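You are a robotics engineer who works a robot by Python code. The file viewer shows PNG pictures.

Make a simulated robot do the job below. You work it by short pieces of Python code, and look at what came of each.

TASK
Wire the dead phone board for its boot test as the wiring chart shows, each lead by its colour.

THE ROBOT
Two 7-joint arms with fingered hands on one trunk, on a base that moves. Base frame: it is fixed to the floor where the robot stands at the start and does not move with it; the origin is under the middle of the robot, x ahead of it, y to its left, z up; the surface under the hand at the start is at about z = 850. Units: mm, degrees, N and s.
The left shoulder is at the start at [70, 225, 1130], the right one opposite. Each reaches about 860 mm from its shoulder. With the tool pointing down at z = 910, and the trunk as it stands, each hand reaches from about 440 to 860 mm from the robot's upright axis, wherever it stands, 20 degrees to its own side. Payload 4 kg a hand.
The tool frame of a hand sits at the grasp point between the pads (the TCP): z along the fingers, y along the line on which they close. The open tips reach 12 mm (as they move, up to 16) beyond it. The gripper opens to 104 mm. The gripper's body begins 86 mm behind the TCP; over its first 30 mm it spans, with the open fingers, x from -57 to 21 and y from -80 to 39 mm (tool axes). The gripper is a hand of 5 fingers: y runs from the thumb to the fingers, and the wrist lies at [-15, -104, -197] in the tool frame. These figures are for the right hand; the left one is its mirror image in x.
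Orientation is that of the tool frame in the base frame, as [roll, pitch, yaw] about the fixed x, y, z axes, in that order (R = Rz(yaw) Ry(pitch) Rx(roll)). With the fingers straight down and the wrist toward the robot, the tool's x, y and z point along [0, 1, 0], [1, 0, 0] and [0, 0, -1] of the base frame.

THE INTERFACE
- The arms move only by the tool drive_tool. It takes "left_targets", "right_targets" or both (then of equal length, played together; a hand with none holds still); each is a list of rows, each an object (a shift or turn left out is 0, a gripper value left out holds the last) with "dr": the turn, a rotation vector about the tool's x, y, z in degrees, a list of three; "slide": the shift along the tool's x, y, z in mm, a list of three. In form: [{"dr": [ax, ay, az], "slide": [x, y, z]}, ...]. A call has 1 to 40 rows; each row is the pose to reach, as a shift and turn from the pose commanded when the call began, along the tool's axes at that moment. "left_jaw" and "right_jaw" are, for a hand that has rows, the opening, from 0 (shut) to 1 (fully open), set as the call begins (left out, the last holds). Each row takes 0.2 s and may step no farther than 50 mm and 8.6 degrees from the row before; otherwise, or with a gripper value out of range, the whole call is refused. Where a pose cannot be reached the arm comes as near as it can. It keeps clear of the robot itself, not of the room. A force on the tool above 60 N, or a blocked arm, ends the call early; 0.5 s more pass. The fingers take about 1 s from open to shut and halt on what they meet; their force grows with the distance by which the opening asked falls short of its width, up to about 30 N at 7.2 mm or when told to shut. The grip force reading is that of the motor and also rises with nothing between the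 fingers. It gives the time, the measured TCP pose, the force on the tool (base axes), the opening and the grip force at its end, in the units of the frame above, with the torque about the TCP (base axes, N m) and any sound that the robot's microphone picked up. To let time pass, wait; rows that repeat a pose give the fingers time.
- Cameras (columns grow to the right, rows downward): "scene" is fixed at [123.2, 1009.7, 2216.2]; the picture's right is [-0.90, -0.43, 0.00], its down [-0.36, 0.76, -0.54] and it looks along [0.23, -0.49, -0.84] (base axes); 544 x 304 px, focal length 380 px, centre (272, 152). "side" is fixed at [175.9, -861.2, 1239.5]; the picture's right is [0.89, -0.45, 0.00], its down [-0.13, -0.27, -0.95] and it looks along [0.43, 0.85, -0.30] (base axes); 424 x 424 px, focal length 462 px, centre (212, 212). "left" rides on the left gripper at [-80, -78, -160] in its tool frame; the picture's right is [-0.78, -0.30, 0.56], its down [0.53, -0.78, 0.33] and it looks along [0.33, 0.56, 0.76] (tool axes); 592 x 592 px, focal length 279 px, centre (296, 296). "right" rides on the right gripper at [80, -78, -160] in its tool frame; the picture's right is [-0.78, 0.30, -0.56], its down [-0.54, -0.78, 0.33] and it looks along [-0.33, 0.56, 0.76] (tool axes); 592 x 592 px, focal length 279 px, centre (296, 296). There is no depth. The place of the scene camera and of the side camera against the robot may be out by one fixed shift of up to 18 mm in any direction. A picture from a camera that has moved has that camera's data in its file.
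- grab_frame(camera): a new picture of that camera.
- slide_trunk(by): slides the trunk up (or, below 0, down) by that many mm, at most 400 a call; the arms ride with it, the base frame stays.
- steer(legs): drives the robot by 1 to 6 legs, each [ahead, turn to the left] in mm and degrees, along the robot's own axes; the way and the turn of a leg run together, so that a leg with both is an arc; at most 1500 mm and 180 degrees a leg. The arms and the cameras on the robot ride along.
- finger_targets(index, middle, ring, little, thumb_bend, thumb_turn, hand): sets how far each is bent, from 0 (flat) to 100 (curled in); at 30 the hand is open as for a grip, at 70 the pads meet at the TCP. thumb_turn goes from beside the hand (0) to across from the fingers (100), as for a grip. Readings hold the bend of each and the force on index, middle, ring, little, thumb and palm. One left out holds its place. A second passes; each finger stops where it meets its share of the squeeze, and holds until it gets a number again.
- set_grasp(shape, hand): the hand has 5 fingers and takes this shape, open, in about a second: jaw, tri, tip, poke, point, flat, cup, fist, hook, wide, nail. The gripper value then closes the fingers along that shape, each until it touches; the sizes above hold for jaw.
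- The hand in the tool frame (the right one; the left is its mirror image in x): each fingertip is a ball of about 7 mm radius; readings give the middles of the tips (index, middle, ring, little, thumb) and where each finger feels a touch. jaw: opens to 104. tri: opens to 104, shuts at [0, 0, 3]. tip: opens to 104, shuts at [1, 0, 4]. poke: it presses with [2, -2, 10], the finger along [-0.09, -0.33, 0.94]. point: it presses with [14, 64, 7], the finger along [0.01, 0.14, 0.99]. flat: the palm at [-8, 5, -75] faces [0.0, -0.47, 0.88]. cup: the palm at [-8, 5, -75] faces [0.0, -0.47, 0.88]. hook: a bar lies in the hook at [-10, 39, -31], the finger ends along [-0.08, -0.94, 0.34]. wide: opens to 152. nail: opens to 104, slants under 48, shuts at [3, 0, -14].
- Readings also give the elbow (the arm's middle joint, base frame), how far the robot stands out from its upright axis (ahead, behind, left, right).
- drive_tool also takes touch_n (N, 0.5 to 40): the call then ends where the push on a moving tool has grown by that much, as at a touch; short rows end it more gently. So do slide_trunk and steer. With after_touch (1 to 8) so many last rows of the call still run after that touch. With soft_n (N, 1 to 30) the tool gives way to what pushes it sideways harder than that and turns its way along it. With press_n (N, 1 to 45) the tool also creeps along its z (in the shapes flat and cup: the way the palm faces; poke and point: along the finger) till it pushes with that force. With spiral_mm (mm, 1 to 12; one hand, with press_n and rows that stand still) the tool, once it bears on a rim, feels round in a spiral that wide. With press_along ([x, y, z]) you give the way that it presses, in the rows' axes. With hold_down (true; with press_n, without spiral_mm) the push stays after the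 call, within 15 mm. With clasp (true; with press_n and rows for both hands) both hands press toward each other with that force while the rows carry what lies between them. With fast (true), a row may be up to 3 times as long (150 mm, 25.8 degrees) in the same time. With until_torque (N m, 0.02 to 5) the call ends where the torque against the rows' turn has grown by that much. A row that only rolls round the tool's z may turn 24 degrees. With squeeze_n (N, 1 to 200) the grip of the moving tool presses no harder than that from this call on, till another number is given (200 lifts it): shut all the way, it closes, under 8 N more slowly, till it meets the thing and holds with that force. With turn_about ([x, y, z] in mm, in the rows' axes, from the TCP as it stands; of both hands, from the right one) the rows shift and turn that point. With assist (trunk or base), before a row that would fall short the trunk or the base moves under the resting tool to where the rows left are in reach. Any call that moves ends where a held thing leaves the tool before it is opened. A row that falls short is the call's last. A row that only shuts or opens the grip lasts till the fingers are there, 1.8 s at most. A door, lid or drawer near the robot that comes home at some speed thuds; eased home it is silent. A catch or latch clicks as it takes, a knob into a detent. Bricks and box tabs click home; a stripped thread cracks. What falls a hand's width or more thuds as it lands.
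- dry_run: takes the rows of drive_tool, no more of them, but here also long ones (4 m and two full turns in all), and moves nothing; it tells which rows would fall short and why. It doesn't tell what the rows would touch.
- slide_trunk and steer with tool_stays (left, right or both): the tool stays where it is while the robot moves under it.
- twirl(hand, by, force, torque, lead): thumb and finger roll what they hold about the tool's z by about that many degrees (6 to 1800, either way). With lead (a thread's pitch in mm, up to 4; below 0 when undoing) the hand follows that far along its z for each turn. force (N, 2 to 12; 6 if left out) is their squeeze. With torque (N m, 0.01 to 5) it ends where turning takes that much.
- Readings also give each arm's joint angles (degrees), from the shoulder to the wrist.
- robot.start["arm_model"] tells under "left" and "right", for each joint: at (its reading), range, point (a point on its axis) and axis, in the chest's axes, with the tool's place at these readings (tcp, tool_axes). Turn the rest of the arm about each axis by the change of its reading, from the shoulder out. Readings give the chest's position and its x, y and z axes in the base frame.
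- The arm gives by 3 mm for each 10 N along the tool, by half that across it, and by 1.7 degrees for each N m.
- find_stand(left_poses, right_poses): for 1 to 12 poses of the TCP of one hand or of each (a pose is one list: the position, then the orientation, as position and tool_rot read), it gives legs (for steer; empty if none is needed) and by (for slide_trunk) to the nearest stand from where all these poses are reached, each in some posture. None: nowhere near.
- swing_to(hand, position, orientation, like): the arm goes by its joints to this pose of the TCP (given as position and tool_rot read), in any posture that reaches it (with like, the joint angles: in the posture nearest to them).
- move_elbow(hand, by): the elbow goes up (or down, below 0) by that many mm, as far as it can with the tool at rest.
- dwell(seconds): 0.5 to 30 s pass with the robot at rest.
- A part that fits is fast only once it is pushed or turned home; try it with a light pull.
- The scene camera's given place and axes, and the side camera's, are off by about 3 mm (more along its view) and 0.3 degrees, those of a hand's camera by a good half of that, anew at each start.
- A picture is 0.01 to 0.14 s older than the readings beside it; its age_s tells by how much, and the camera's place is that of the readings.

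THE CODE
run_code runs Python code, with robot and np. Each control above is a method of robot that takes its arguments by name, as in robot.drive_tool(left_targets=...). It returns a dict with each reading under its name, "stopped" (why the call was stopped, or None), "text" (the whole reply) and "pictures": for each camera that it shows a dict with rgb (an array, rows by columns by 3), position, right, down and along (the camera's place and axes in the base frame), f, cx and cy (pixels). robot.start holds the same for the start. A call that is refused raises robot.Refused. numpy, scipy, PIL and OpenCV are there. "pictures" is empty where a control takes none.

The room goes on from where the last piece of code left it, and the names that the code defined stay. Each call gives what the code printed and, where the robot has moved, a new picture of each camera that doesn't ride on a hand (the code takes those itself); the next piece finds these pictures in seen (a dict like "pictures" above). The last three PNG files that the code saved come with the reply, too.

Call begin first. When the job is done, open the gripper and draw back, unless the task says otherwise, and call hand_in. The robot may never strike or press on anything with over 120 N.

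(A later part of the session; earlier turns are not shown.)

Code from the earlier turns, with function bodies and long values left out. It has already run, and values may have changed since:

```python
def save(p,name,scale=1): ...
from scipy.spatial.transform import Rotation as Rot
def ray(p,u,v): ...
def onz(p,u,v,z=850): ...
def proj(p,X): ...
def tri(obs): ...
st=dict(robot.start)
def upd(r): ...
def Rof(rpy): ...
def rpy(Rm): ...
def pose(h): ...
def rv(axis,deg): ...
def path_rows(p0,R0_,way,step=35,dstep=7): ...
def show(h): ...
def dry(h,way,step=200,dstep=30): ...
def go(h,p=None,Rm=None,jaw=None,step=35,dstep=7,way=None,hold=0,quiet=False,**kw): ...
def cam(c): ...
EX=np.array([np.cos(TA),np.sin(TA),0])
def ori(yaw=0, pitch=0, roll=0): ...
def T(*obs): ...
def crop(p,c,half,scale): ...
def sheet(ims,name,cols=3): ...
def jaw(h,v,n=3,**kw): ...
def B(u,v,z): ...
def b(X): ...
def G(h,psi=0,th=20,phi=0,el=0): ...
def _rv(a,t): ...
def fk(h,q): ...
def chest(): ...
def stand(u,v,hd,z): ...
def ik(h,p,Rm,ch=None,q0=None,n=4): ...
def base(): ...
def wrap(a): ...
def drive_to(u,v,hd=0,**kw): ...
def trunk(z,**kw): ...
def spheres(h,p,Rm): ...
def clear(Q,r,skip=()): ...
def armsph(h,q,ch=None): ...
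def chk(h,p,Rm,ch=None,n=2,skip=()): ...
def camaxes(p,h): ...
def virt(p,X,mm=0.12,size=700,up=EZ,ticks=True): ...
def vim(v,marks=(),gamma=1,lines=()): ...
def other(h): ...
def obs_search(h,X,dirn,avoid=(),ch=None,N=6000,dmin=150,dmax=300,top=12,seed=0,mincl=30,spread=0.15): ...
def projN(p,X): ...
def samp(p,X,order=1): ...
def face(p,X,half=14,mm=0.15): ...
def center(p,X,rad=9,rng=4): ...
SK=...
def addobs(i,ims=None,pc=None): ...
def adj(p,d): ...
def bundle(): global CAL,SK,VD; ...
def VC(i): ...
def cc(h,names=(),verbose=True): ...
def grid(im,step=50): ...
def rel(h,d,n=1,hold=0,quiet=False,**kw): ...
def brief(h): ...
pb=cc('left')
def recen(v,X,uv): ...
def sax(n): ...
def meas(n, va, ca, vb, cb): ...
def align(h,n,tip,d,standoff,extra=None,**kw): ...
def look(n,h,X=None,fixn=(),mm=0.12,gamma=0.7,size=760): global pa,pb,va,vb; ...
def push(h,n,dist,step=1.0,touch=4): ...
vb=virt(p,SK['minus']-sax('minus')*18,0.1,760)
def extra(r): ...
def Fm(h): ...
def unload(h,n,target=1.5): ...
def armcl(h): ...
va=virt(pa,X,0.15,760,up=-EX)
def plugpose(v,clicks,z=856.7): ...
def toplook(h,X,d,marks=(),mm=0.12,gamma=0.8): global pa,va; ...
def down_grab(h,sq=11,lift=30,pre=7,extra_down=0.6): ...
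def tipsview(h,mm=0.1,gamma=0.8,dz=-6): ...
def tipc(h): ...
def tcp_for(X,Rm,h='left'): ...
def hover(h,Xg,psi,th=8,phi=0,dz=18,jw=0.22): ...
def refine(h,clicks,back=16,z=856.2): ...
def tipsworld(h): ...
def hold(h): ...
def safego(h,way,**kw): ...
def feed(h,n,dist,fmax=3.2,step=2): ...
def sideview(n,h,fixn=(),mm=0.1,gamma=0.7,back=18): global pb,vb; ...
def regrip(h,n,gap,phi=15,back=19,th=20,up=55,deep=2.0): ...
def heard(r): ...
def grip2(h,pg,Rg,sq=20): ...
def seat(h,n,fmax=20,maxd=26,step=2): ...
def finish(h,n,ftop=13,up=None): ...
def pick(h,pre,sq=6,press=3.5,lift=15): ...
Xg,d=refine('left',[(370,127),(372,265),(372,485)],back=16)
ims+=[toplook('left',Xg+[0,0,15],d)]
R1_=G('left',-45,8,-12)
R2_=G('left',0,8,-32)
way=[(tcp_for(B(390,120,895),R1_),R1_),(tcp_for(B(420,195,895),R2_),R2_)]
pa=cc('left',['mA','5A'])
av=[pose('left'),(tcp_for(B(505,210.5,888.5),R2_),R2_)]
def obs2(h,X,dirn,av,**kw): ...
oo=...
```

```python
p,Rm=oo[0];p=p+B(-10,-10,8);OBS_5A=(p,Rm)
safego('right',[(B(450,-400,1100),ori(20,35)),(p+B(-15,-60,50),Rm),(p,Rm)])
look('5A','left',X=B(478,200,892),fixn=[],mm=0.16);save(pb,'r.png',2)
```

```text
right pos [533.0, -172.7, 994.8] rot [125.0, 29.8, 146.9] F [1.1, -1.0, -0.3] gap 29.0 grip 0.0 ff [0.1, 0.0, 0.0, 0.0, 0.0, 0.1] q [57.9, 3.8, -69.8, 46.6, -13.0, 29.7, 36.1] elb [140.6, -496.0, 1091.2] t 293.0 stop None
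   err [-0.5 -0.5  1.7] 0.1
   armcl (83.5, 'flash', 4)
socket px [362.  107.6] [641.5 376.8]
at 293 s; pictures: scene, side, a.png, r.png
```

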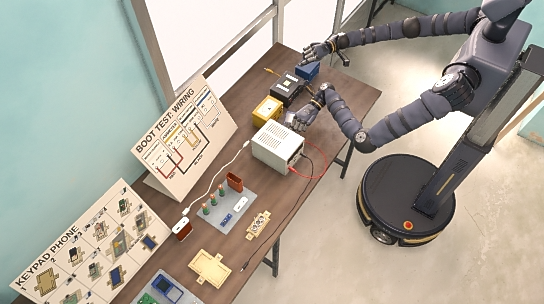

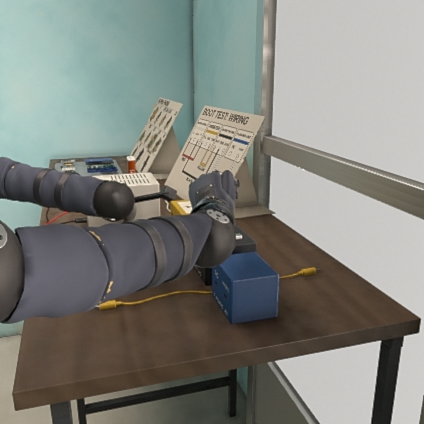

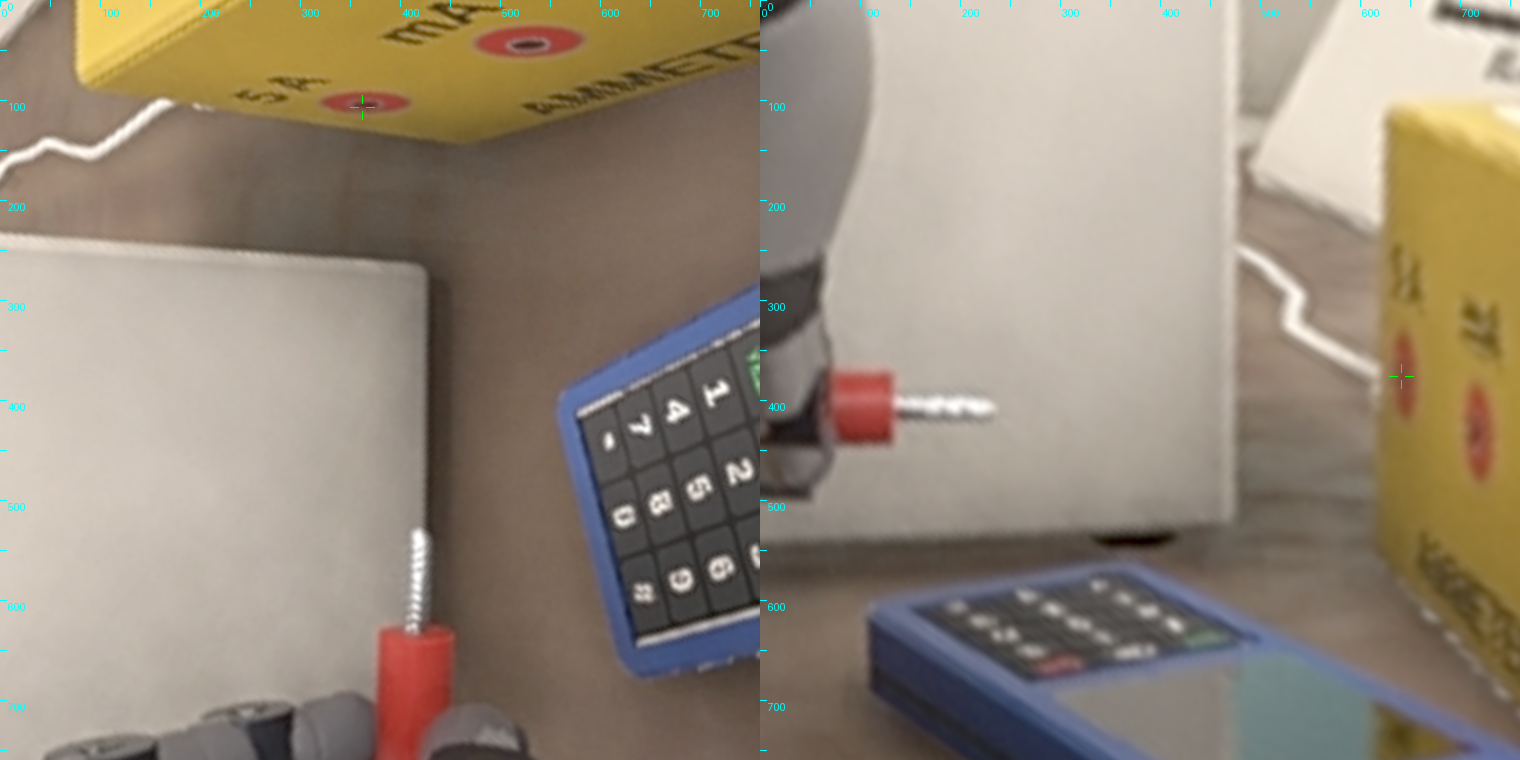

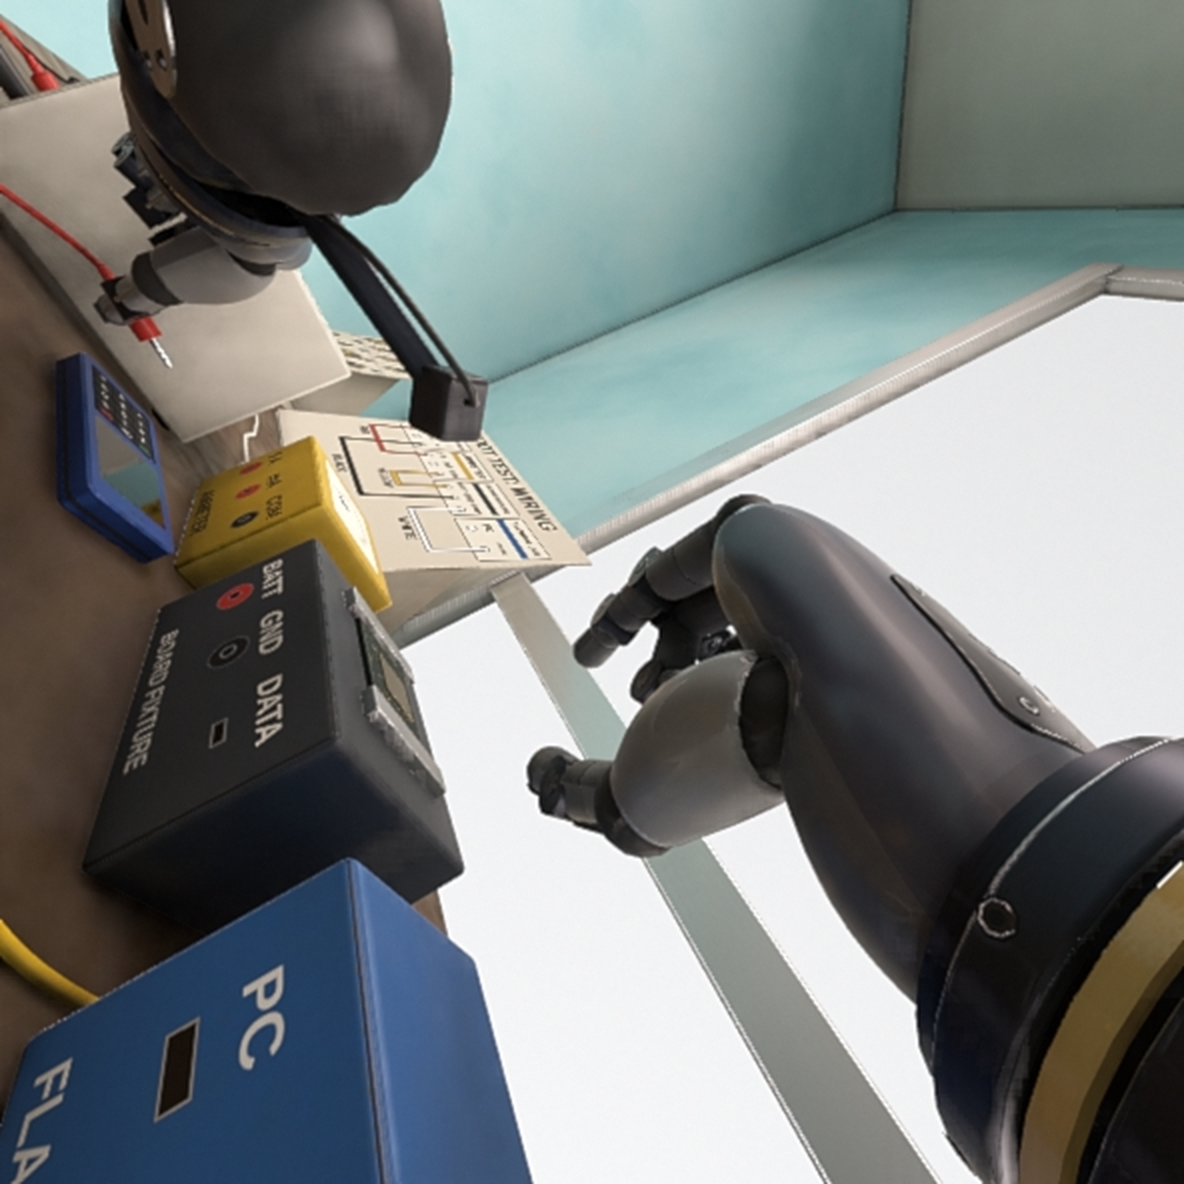

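```python
def fixat(p,v,X,uv):
    o,d=ray(v,*uv);t=X-o;t/=np.linalg.norm(t);w=np.cross(d,t);M=Rot.from_rotvec(w).as_matrix()
    q=dict(p)
    for k in('right','down','along'): q[k]=M@np.array(p[k])
    return q
pa=fixat(pa,va,SK['5A'],(366,103));pb=fixat(pb,vb,SK['5A'],(644,376))
X=B(425,195,893)
va=virt(pa,X,0.09,760,up=EX);vb=virt(pb,X,0.09,760)
sheet([grid(vim(v,gamma=0.8)) for v in(va,vb)],'a.png')
```

```text
at 293 s; pictures: a.png
```

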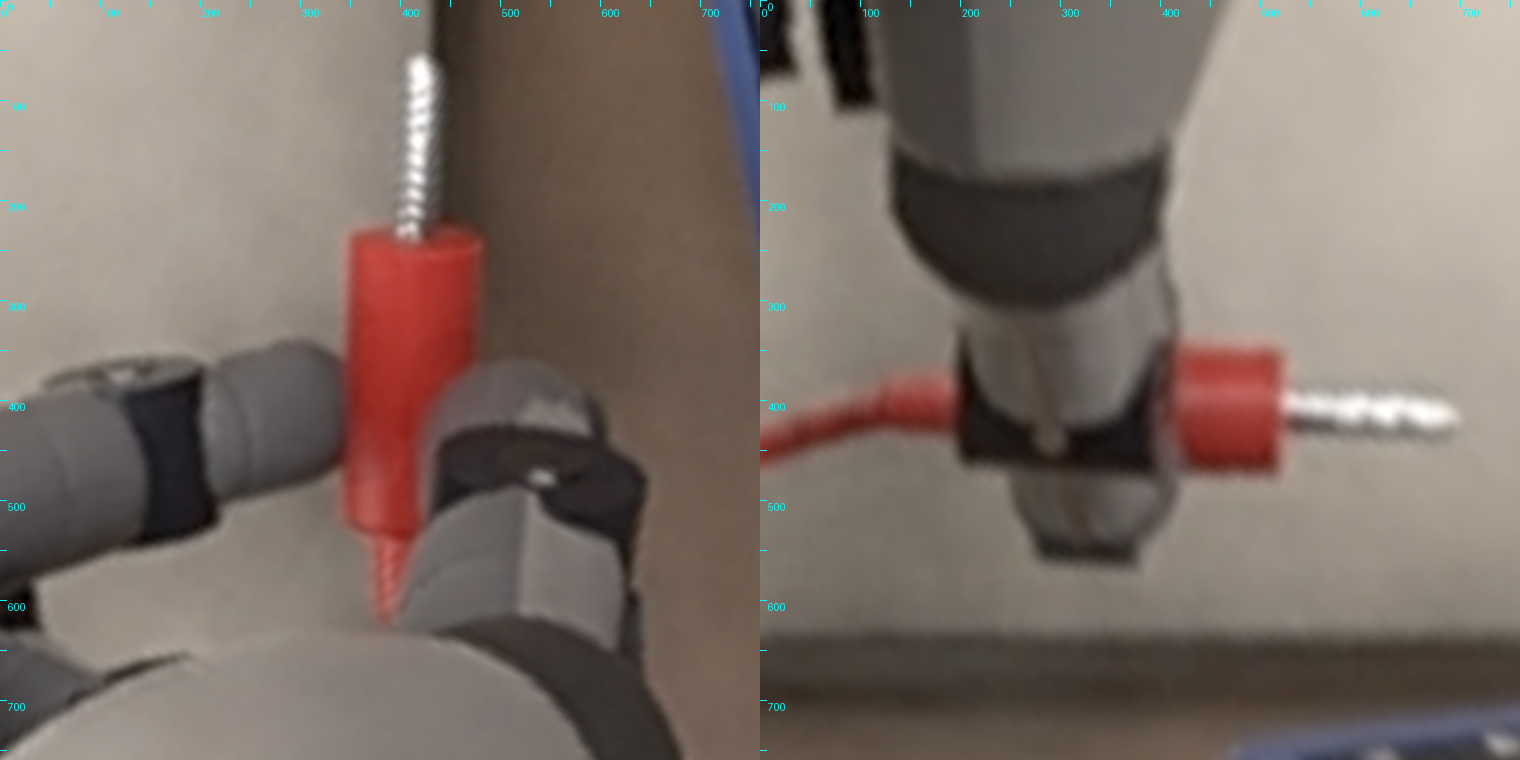

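```python
tip,d=meas('5A',va,[None,(424,54),(416,239),(403,520)],vb,[None,(700,416),(523,410),(135,403)])
p0,R0_=pose('left');print('tip in tool',R0_.T@(tip-p0),'dir',np.round(R0_.T@d,3).tolist())
tl=R0_.T@(tip-p0);dl=R0_.T@d;print('axis at pinch',tl-dl*(tl[0]/dl[0]))
```

```text
tip-socket [-70.27, -17.38, 1.15] res [[-1.0, 1.8], [1.7, 0.9]] heading -2.0 elev -1.4
tip in tool [-32.5  -2.8  10.9] dir [-0.989, -0.035, 0.144]
axis at pinch [ 0.  -1.6  6.1]
at 293 s; pictures: none, as the robot has not moved
```

```python
align('left','5A',tip,d,48,extra=rv(EX,3),touch_n=3);show('left');hold('left')
print(clear(*spheres('left',*pose('left'))))
look('5A','left',X=SK['5A']-EX*50,fixn=[],mm=0.15)
```

```text
left pos [441.6 209.  894.8] F [-0.1  0.1 -0.8] M [-0.01, -0.02, -0.01] gap 8.2 grip 5.8 ff [4.6, 0.0, 0.0, 0.1, 4.9, 0.0] t 295.1 stop None
left pos [470.3, 132.4, 894.8] rot [144.8, 7.9, 167.1] F [-0.1, 0.1, -0.8] gap 8.2 grip 5.8 ff [4.6, 0.0, 0.0, 0.1, 4.9, 0.0] q [39.8, 33.0, -54.2, 73.9, -16.9, -110.5, 114.7] elb [155.1, 130.1, 1050.5] t 295.1 stop None
   gap 8.2 grip 5.8 ff 4.6 4.9 [-0.4, 7.9, 4.6] [0.0, -13.5, 3.8] [[-1.4, 3.8, 5.0], None, None, None, [0.0, -8.6, 4.5]]
(4.8, 'supply', 4)
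socket px [379.5  37. ] [703.  368.6]
at 295 s; pictures: scene, side, a.png
```

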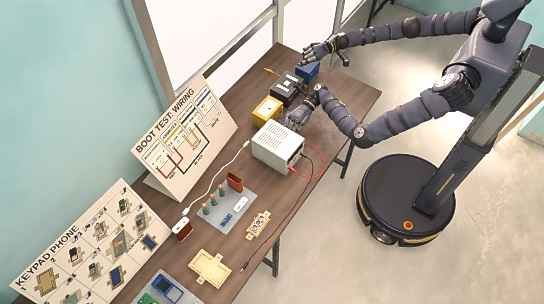

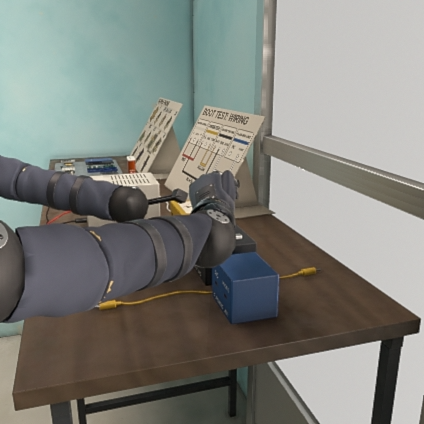

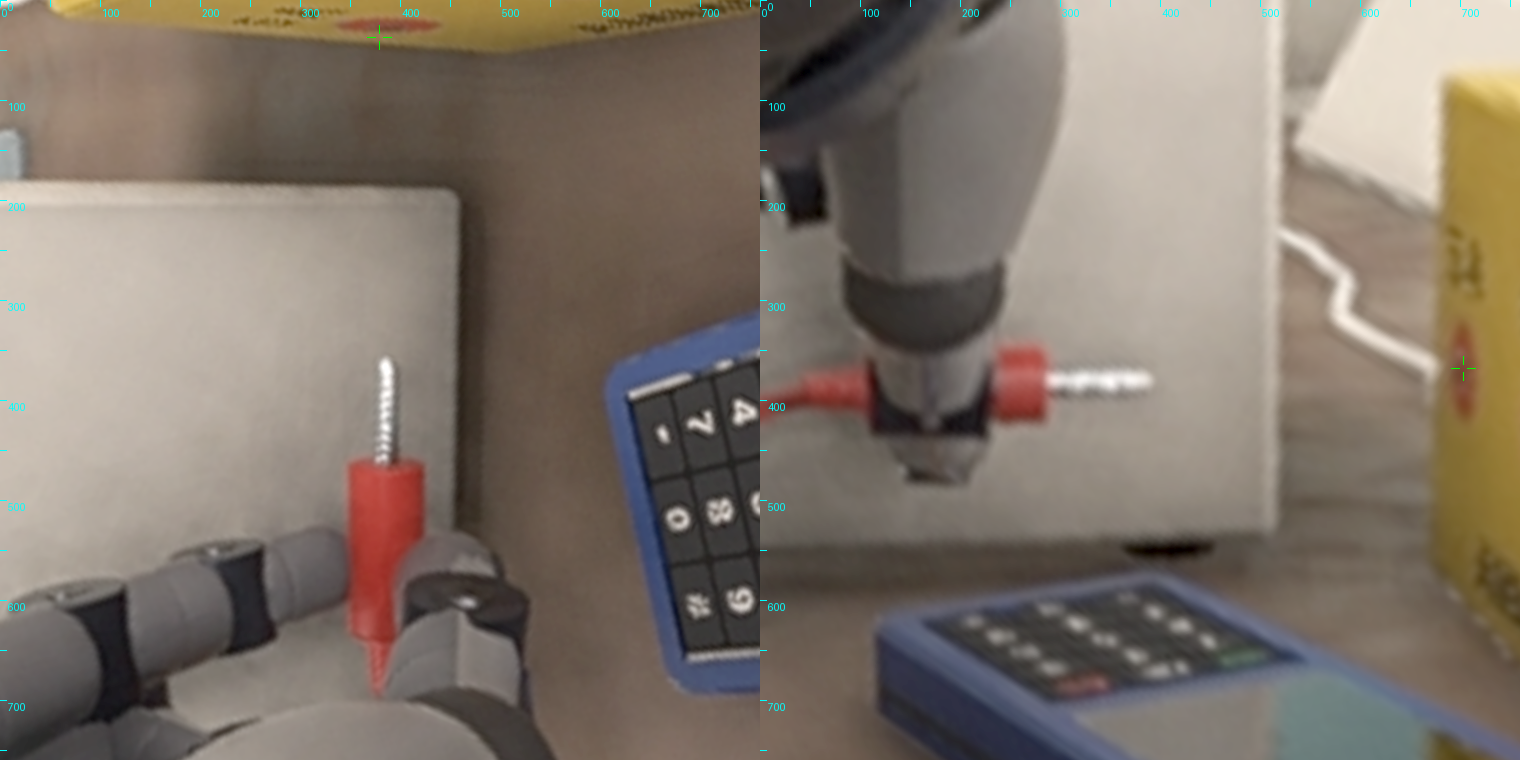

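```python
tip,d=meas('5A',va,[(388,25),(388,357),(386.5,466),(385,636)],vb,[(703.5,370),(392,380),(287,383),(50,388)])
e=SK['5A']-EX*5-tip;print(b(e))
rel('left',e,10,hold=1,touch_n=3);hold('left')
look('5A','left',X=SK['5A']-EX*18,fixn=[],mm=0.1)
```

```text
tip-socket [-48.3, -0.41, 0.21] res [[0.3, -0.4], [-0.4, -0.3]] heading -0.2 elev -0.6
[43.3  0.4 -0.2]
left pos [485.3 208.9 894.8] F [ 0.3 -0.1 -1.5] M [-0.01, -0.01, 0.02] gap 8.0 grip 6.4 ff [4.3, 0.0, 0.0, 0.0, 4.7, 0.1] t 297.7 stop None
   gap 8.0 grip 6.4 ff 4.3 4.7 [-1.1, 9.1, 3.3] [0.0, -13.5, 3.8] [[-1.0, 4.4, 5.2], None, None, None, [0.3, -7.5, 4.6]]
socket px [379.5 199.6] [553.1 370.9]
at 298 s; pictures: scene, side, a.png
```

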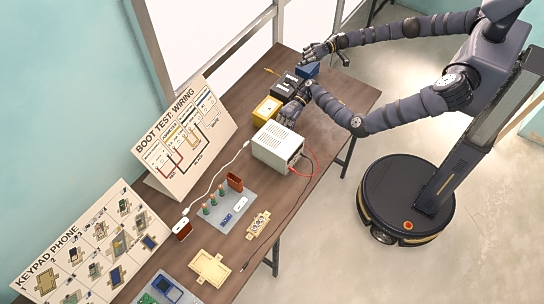

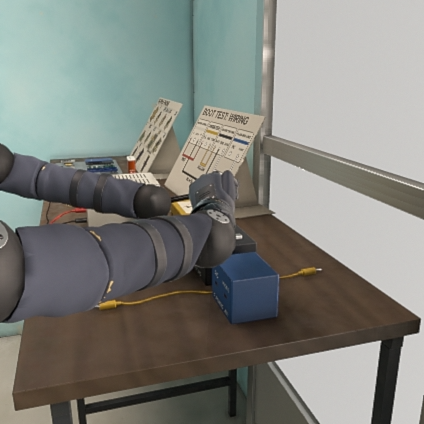

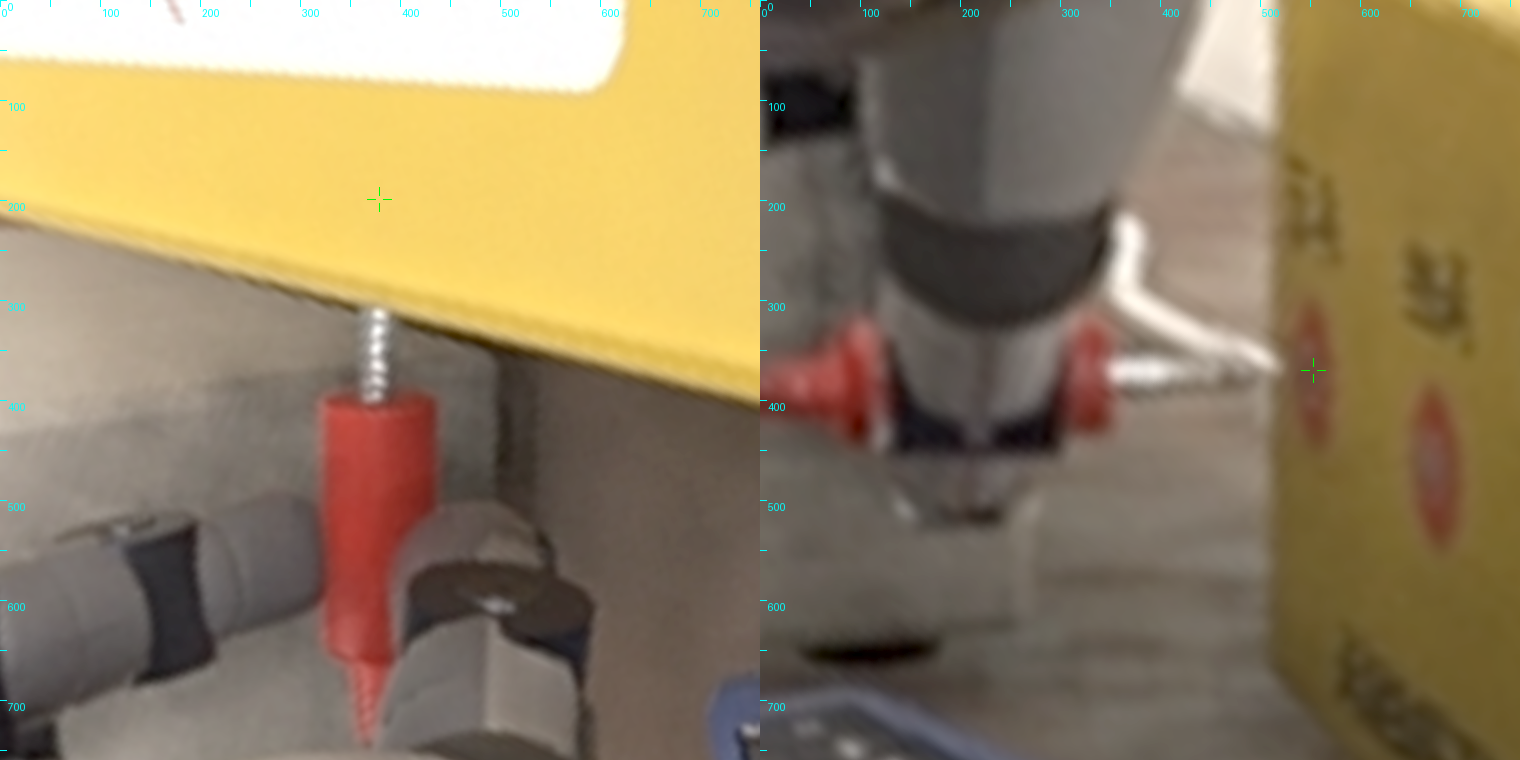

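```python
rel('left',[0,0,-0.4],1,hold=1,quiet=True)
feed('left','5A',14,fmax=2.6);hold('left')
look('5A','left',X=SK['5A']-EX*18,fixn=[],mm=0.1)
```

```text
[ 1.6 -0.6 -0.6] F [-0.3  0.   0. ] ff [4.3, 0.0, 0.0, 0.0, 4.7, 0.1] 8.0 
   [ 4.3  0.2 -0.8] F [-0.1  0.2 -0.3] ff [4.3, 0.0, 0.0, 0.0, 4.6, 0.0] 8.0 
   [5.  0.  0.7] F [-0.4 -0.  -0.1] ff [4.3, 0.0, 0.1, 0.1, 4.7, 0.1] 8.0 
   [ 9.   0.8 -0.1] F [-0.2  0.1  0.1] ff [4.2, 0.1, 0.0, 0.0, 4.7, 0.0] 8.0 
   [ 9.5 -0.7 -0.1] F [-0.9 -0.1  0.1] ff [4.2, 0.1, 0.0, 0.1, 4.7, 0.1] 8.0 
   [10.   0.7 -0.6] F [-3.2 -0.7 -0. ] ff [4.5, 0.0, 0.1, 0.0, 5.0, 0.0] 7.9 
   gap 7.9 grip 6.2 ff 4.5 5.0 [-1.1, 9.1, 3.3] [0.6, -12.4, 3.2] [[-1.4, 3.8, 5.4], None, None, None, [0.4, -7.0, 5.3]]
socket px [379.5 200.8] [553.1 370.9]
at 304 s; pictures: scene, side, a.png
```

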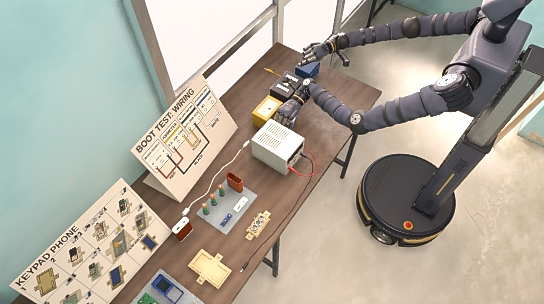

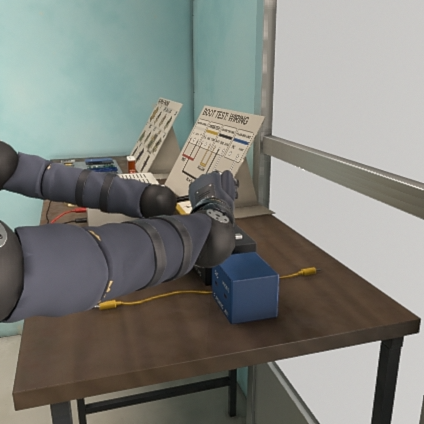

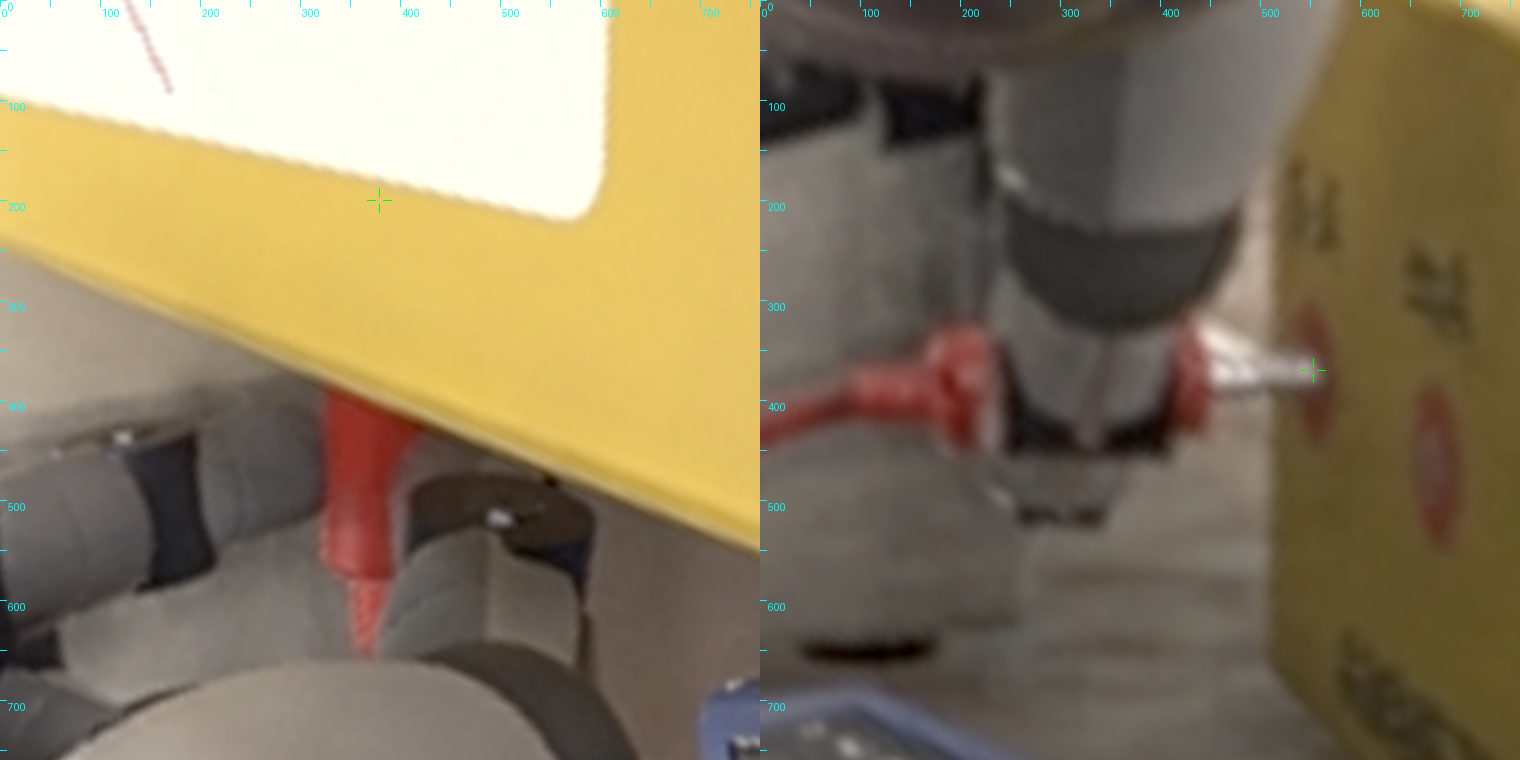

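```python
jaw('left',0.0,3,squeeze_n=10);hold('left')
feed('left','5A',7.5,fmax=4.6,step=1.5);hold('left')
look('5A','left',X=SK['5A']-EX*18,fixn=[],mm=0.1)
```

```text
gap 7.9 grip 10.4 ff 8.4 8.7 [-1.1, 9.1, 3.3] [0.1, -12.0, 2.7] [[-0.4, 6.0, 5.7], None, None, None, [0.1, -7.1, 4.7]]
   [ 1.5 -0.4  0.6] F [-4.5 -0.3  0.4] ff [8.4, 0.0, 0.0, 0.0, 8.7, 0.0] 7.9 
   [ 3.4 -0.9 -0.2] F [-3.8 -1.1  0. ] ff [7.7, 0.1, 0.0, 0.1, 8.7, 0.1] 7.8 
   [ 3.9  0.7 -0.3] F [-4.2 -1.7  0.1] ff [7.6, 0.0, 0.0, 0.1, 9.1, 0.0] 7.7 
   [ 5.6 -1.5 -1.1] F [-6.6 -2.   0.4] ff [7.7, 0.0, 0.1, 0.0, 9.5, 0.1] 7.7 
   gap 7.7 grip 9.9 ff 7.7 9.5 [-0.9, 8.1, 3.9] [0.5, -11.0, 1.8] [[-1.9, 4.2, 5.0], None, None, None, [0.2, -6.8, 4.4]]
socket px [379.5 201.9] [552.9 370.6]
at 309 s; pictures: scene, side, a.png
```

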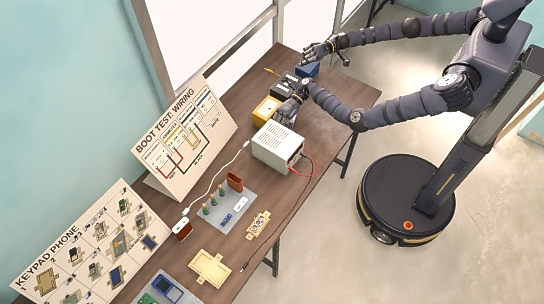

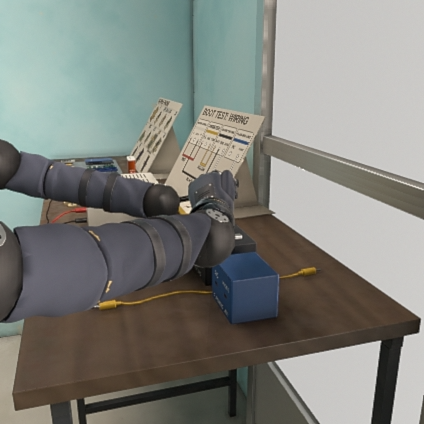

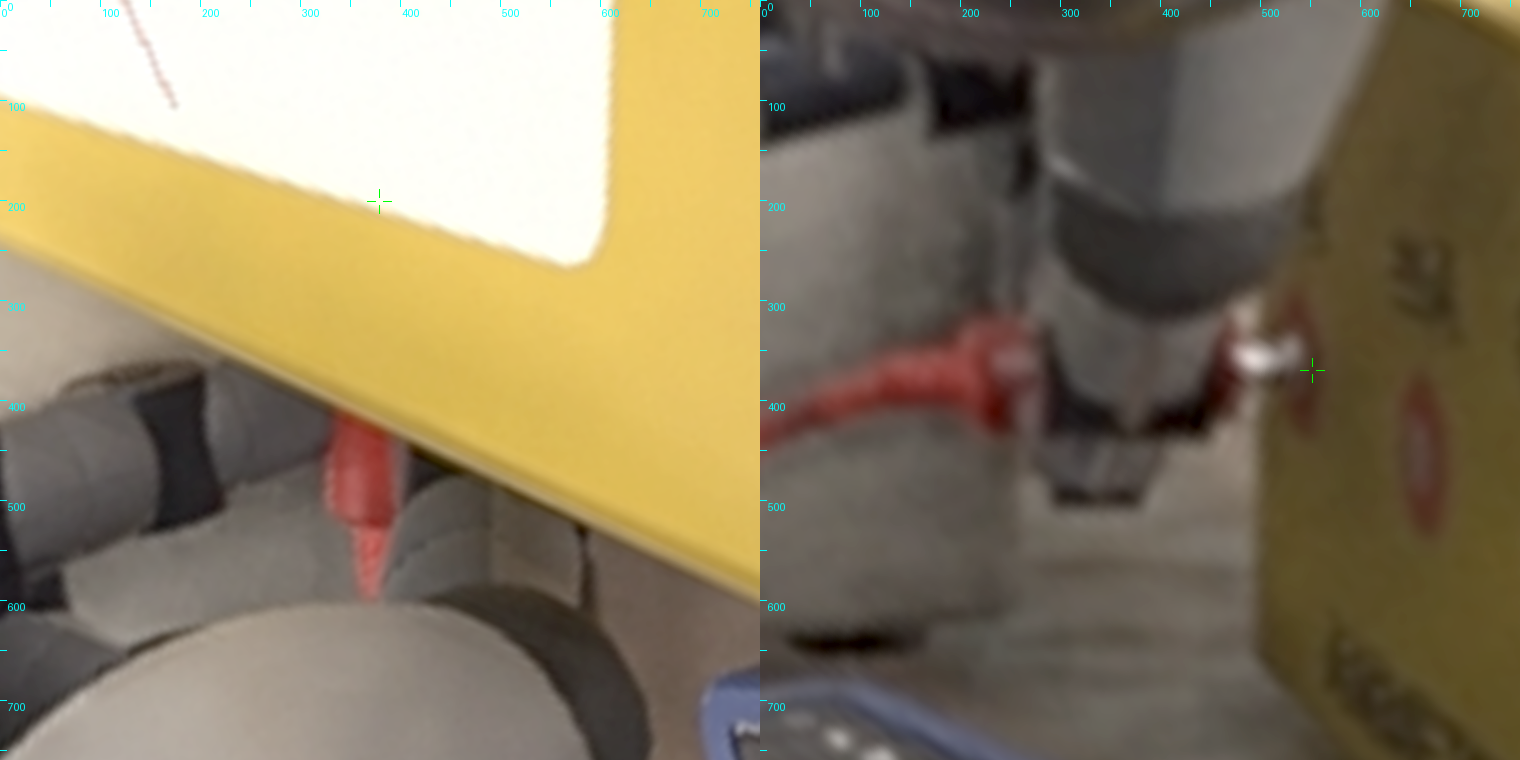

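```python
rel('left',-EX*3.5+B(0,-0.6,0),1,hold=2)
jaw('left',0.175,3);brief('left')
p0,R0_=pose('left');a=EX;zt=R0_[:,2]-a*(R0_[:,2]@a);zt/=np.linalg.norm(zt)
rel('left',-EX*3+zt*3.2-R0_[:,1]*1.0,3,hold=1,touch_n=3)
print('socket axis in tool',pose('left')[1].T@(SK['5A']-EX*25-pose('left')[0]))
look('5A','left',X=SK['5A']-EX*18,fixn=[],mm=0.1)
```

```text
left pos [500.  207.6 893.9] F [-2.1 -1.1 -0.8] M [0.01, 0.02, 0.0] gap 7.7 grip 9.9 ff [7.5, 0.0, 0.0, 0.1, 8.6, 0.0] t 309.5 stop None
left pos [500.3 209.3 892.7] F [0.1 0.  0.1] M [0.0, 0.01, 0.01] gap 17.6 grip 0.1 ff [0.0, 0.0, 0.0, 0.0, 0.0, 0.1] t 311.4 stop None
left pos [496.8 209.2 889.8] F [ 1.1 -0.5  0.6] M [0.0, 0.02, -0.03] gap 17.6 grip 0.1 ff [0.0, 0.0, 0.0, 0.1, 0.0, 0.0] t 312.4 stop None
socket axis in tool [-2.2  0.3  2.2]
socket px [379.5 201. ] [553.  370.9]
at 312 s; pictures: scene, side, a.png
```

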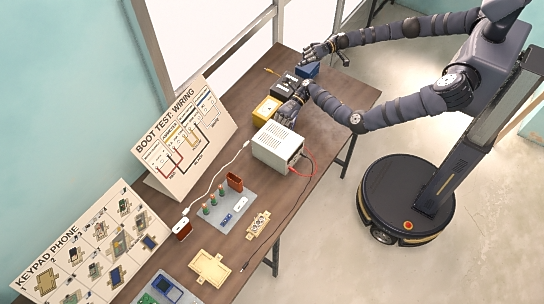

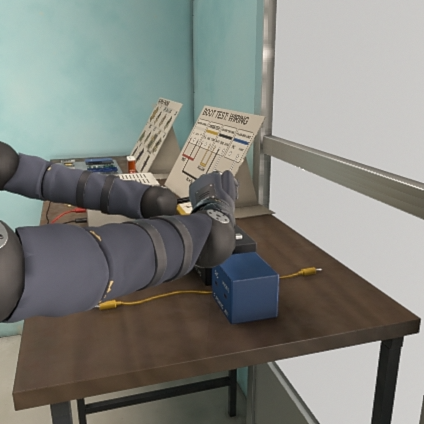

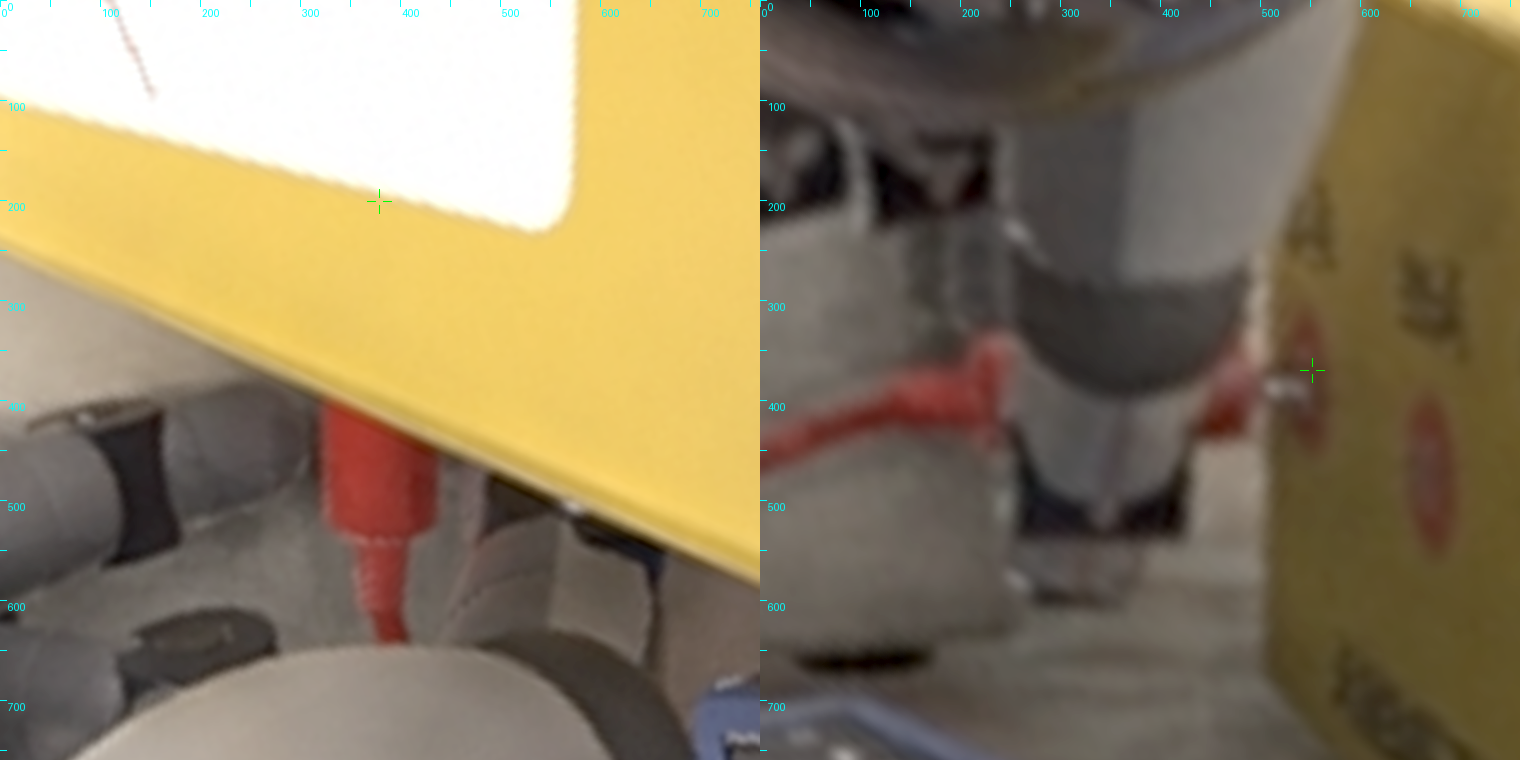

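```python
jaw('left',0.0,1,squeeze_n=20);jaw('left',0.0,4);brief('left');hold('left')
ok=seat('left','5A',maxd=20)
look('5A','left',X=SK['5A']-EX*18,fixn=['BATT','PC'],mm=0.1)
```

```text
left pos [496.8 209.3 889.9] F [-0.4 -0.2  0.3] M [0.03, 0.02, 0.05] gap 4.9 grip 19.9 ff [19.8, 0.0, 0.1, 0.0, 19.7, 0.1] t 314.7 stop None
   gap 4.9 grip 19.9 ff 19.8 19.7 [-0.8, 8.2, 3.3] [-0.5, -12.2, 3.1] [[-0.7, 4.8, 3.4], None, None, None, [0.6, -6.6, 2.3]]
   [0.4 0.6 0.5] F [-3.4  0.5 -0.2] ff [19.6, 0.0, 0.1, 0.0, 19.7, 0.1] 4.9 [] 
   [1.3 1.8 0.4] F [-5.4  0.5 -0.3] ff [19.3, 0.0, 0.0, 0.0, 19.7, 0.0] 4.9 [] 
   [2.3 1.7 0.3] F [-7.6 -0.6 -0.3] ff [18.9, 0.1, 0.0, 0.0, 20.0, 0.1] 4.9 [] 
   [3.4 1.2 0.4] F [-9.5 -0.4  0.1] ff [18.9, 0.0, 0.0, 0.0, 20.1, 0.1] 4.9 [] 
   [ 5.5  1.8 -0.5] F [-12.   -1.2   0. ] ff [18.6, 0.0, 0.0, 0.1, 20.1, 0.0] 4.9 [] 
   [ 7.6  2.  -0.9] F [-9.5 -0.1  0.3] ff [18.7, 0.0, 0.1, 0.0, 19.8, 0.1] 4.8 ['heard: snap'] 
   after [ 8.1  2.2 -1. ] [-14.   -2.1  -0.1] []
socket px [379.5 203.1] [552.9 370.6]
at 322 s; pictures: scene, side, a.png
```

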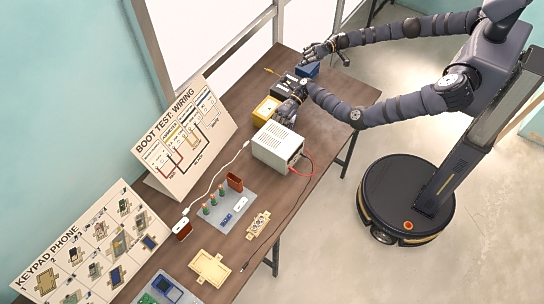

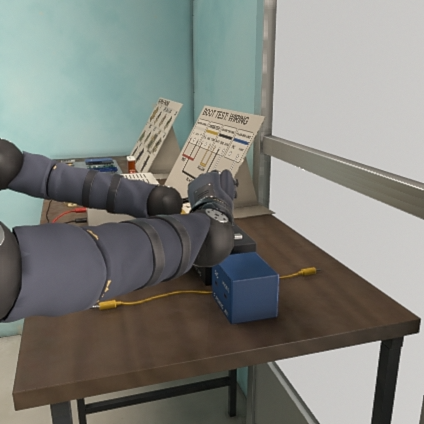

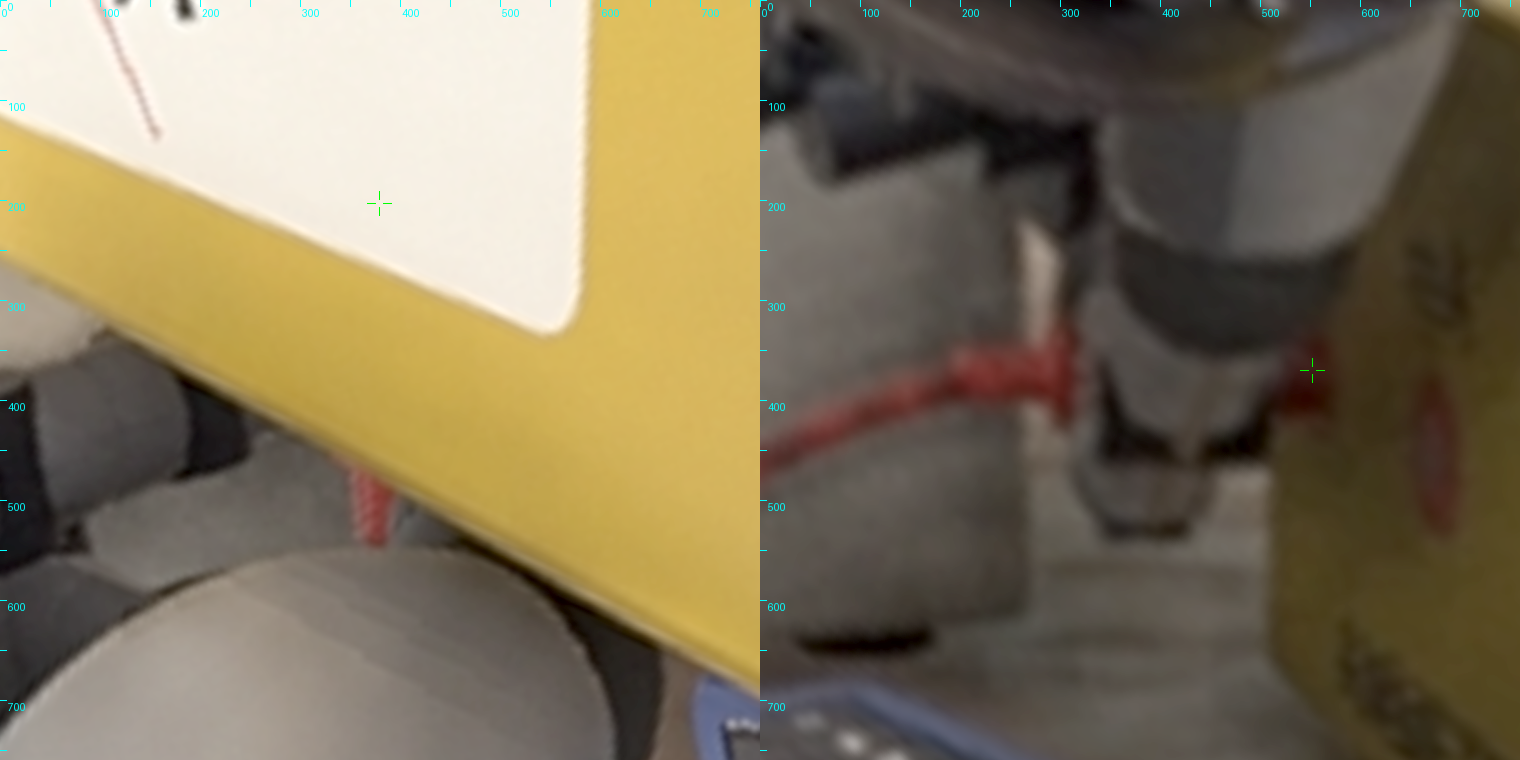

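```python
def finish(h,n,ftop=13,jw=0.22,out=45):
    a=sax(n)
    for i in range(4):
        if -Fm(h)[0]>ftop-1: break
        r=rel(h,a*1.5,2,hold=2,quiet=True);print('   push',Fm(h),heard(r))
    for i in range(9):
        f=Fm(h)[0]
        if f>1.4: break
        r=rel(h,-a*min(6,max(0.6,(1.8-f)*0.45)),2,hold=3,quiet=True);print('   pull',Fm(h),heard(r))
    rel(h,a*1.0,1,hold=1,quiet=True)
    jaw(h,jw,3);brief(h)
    Rg=pose(h)[1];zt=-Rg[:,2];zt=zt-a*(zt@a);zt/=np.linalg.norm(zt)
    r=rel(h,zt*out-a*8,5,hold=1,touch_n=4)
finish('left','5A',jw=0.175)
rel('left',B(-50,-10,30),4,hold=1)
look('5A','left',X=SK['5A']-EX*18,fixn=['BATT','PC'],mm=0.12)
```

```text
pull [-4.9  0.3  0. ] []
   pull [-0.2  0.2 -0. ] []
   pull [0.9 0.7 0.3] []
   pull [2.8 0.3 0.1] []
left pos [501.7 209.6 890.1] F [ 0.4 -0.3  0.2] M [-0.02, 0.01, 0.0] gap 17.1 grip 0.1 ff [0.0, 0.0, 0.1, 0.0, 0.1, 0.0] t 329.1 stop None
left pos [493.8 184.6 927.5] F [-0.1 -0.3 -0.7] M [0.01, 0.0, 0.02] gap 16.8 grip 0.0 ff [0.0, 0.1, 0.1, 0.0, 0.0, 0.0] t 331.7 stop None
left pos [444.8 174.  955.5] F [ 0.7  0.3 -0.9] M [0.04, 0.03, -0.05] gap 16.8 grip 0.0 ff [0.0, 0.1, 0.1, 0.0, 0.0, 0.1] t 333.1 stop None
socket px [379.5 229.7] [524.2 372.4]
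at 333 s; pictures: scene, side, a.png
```

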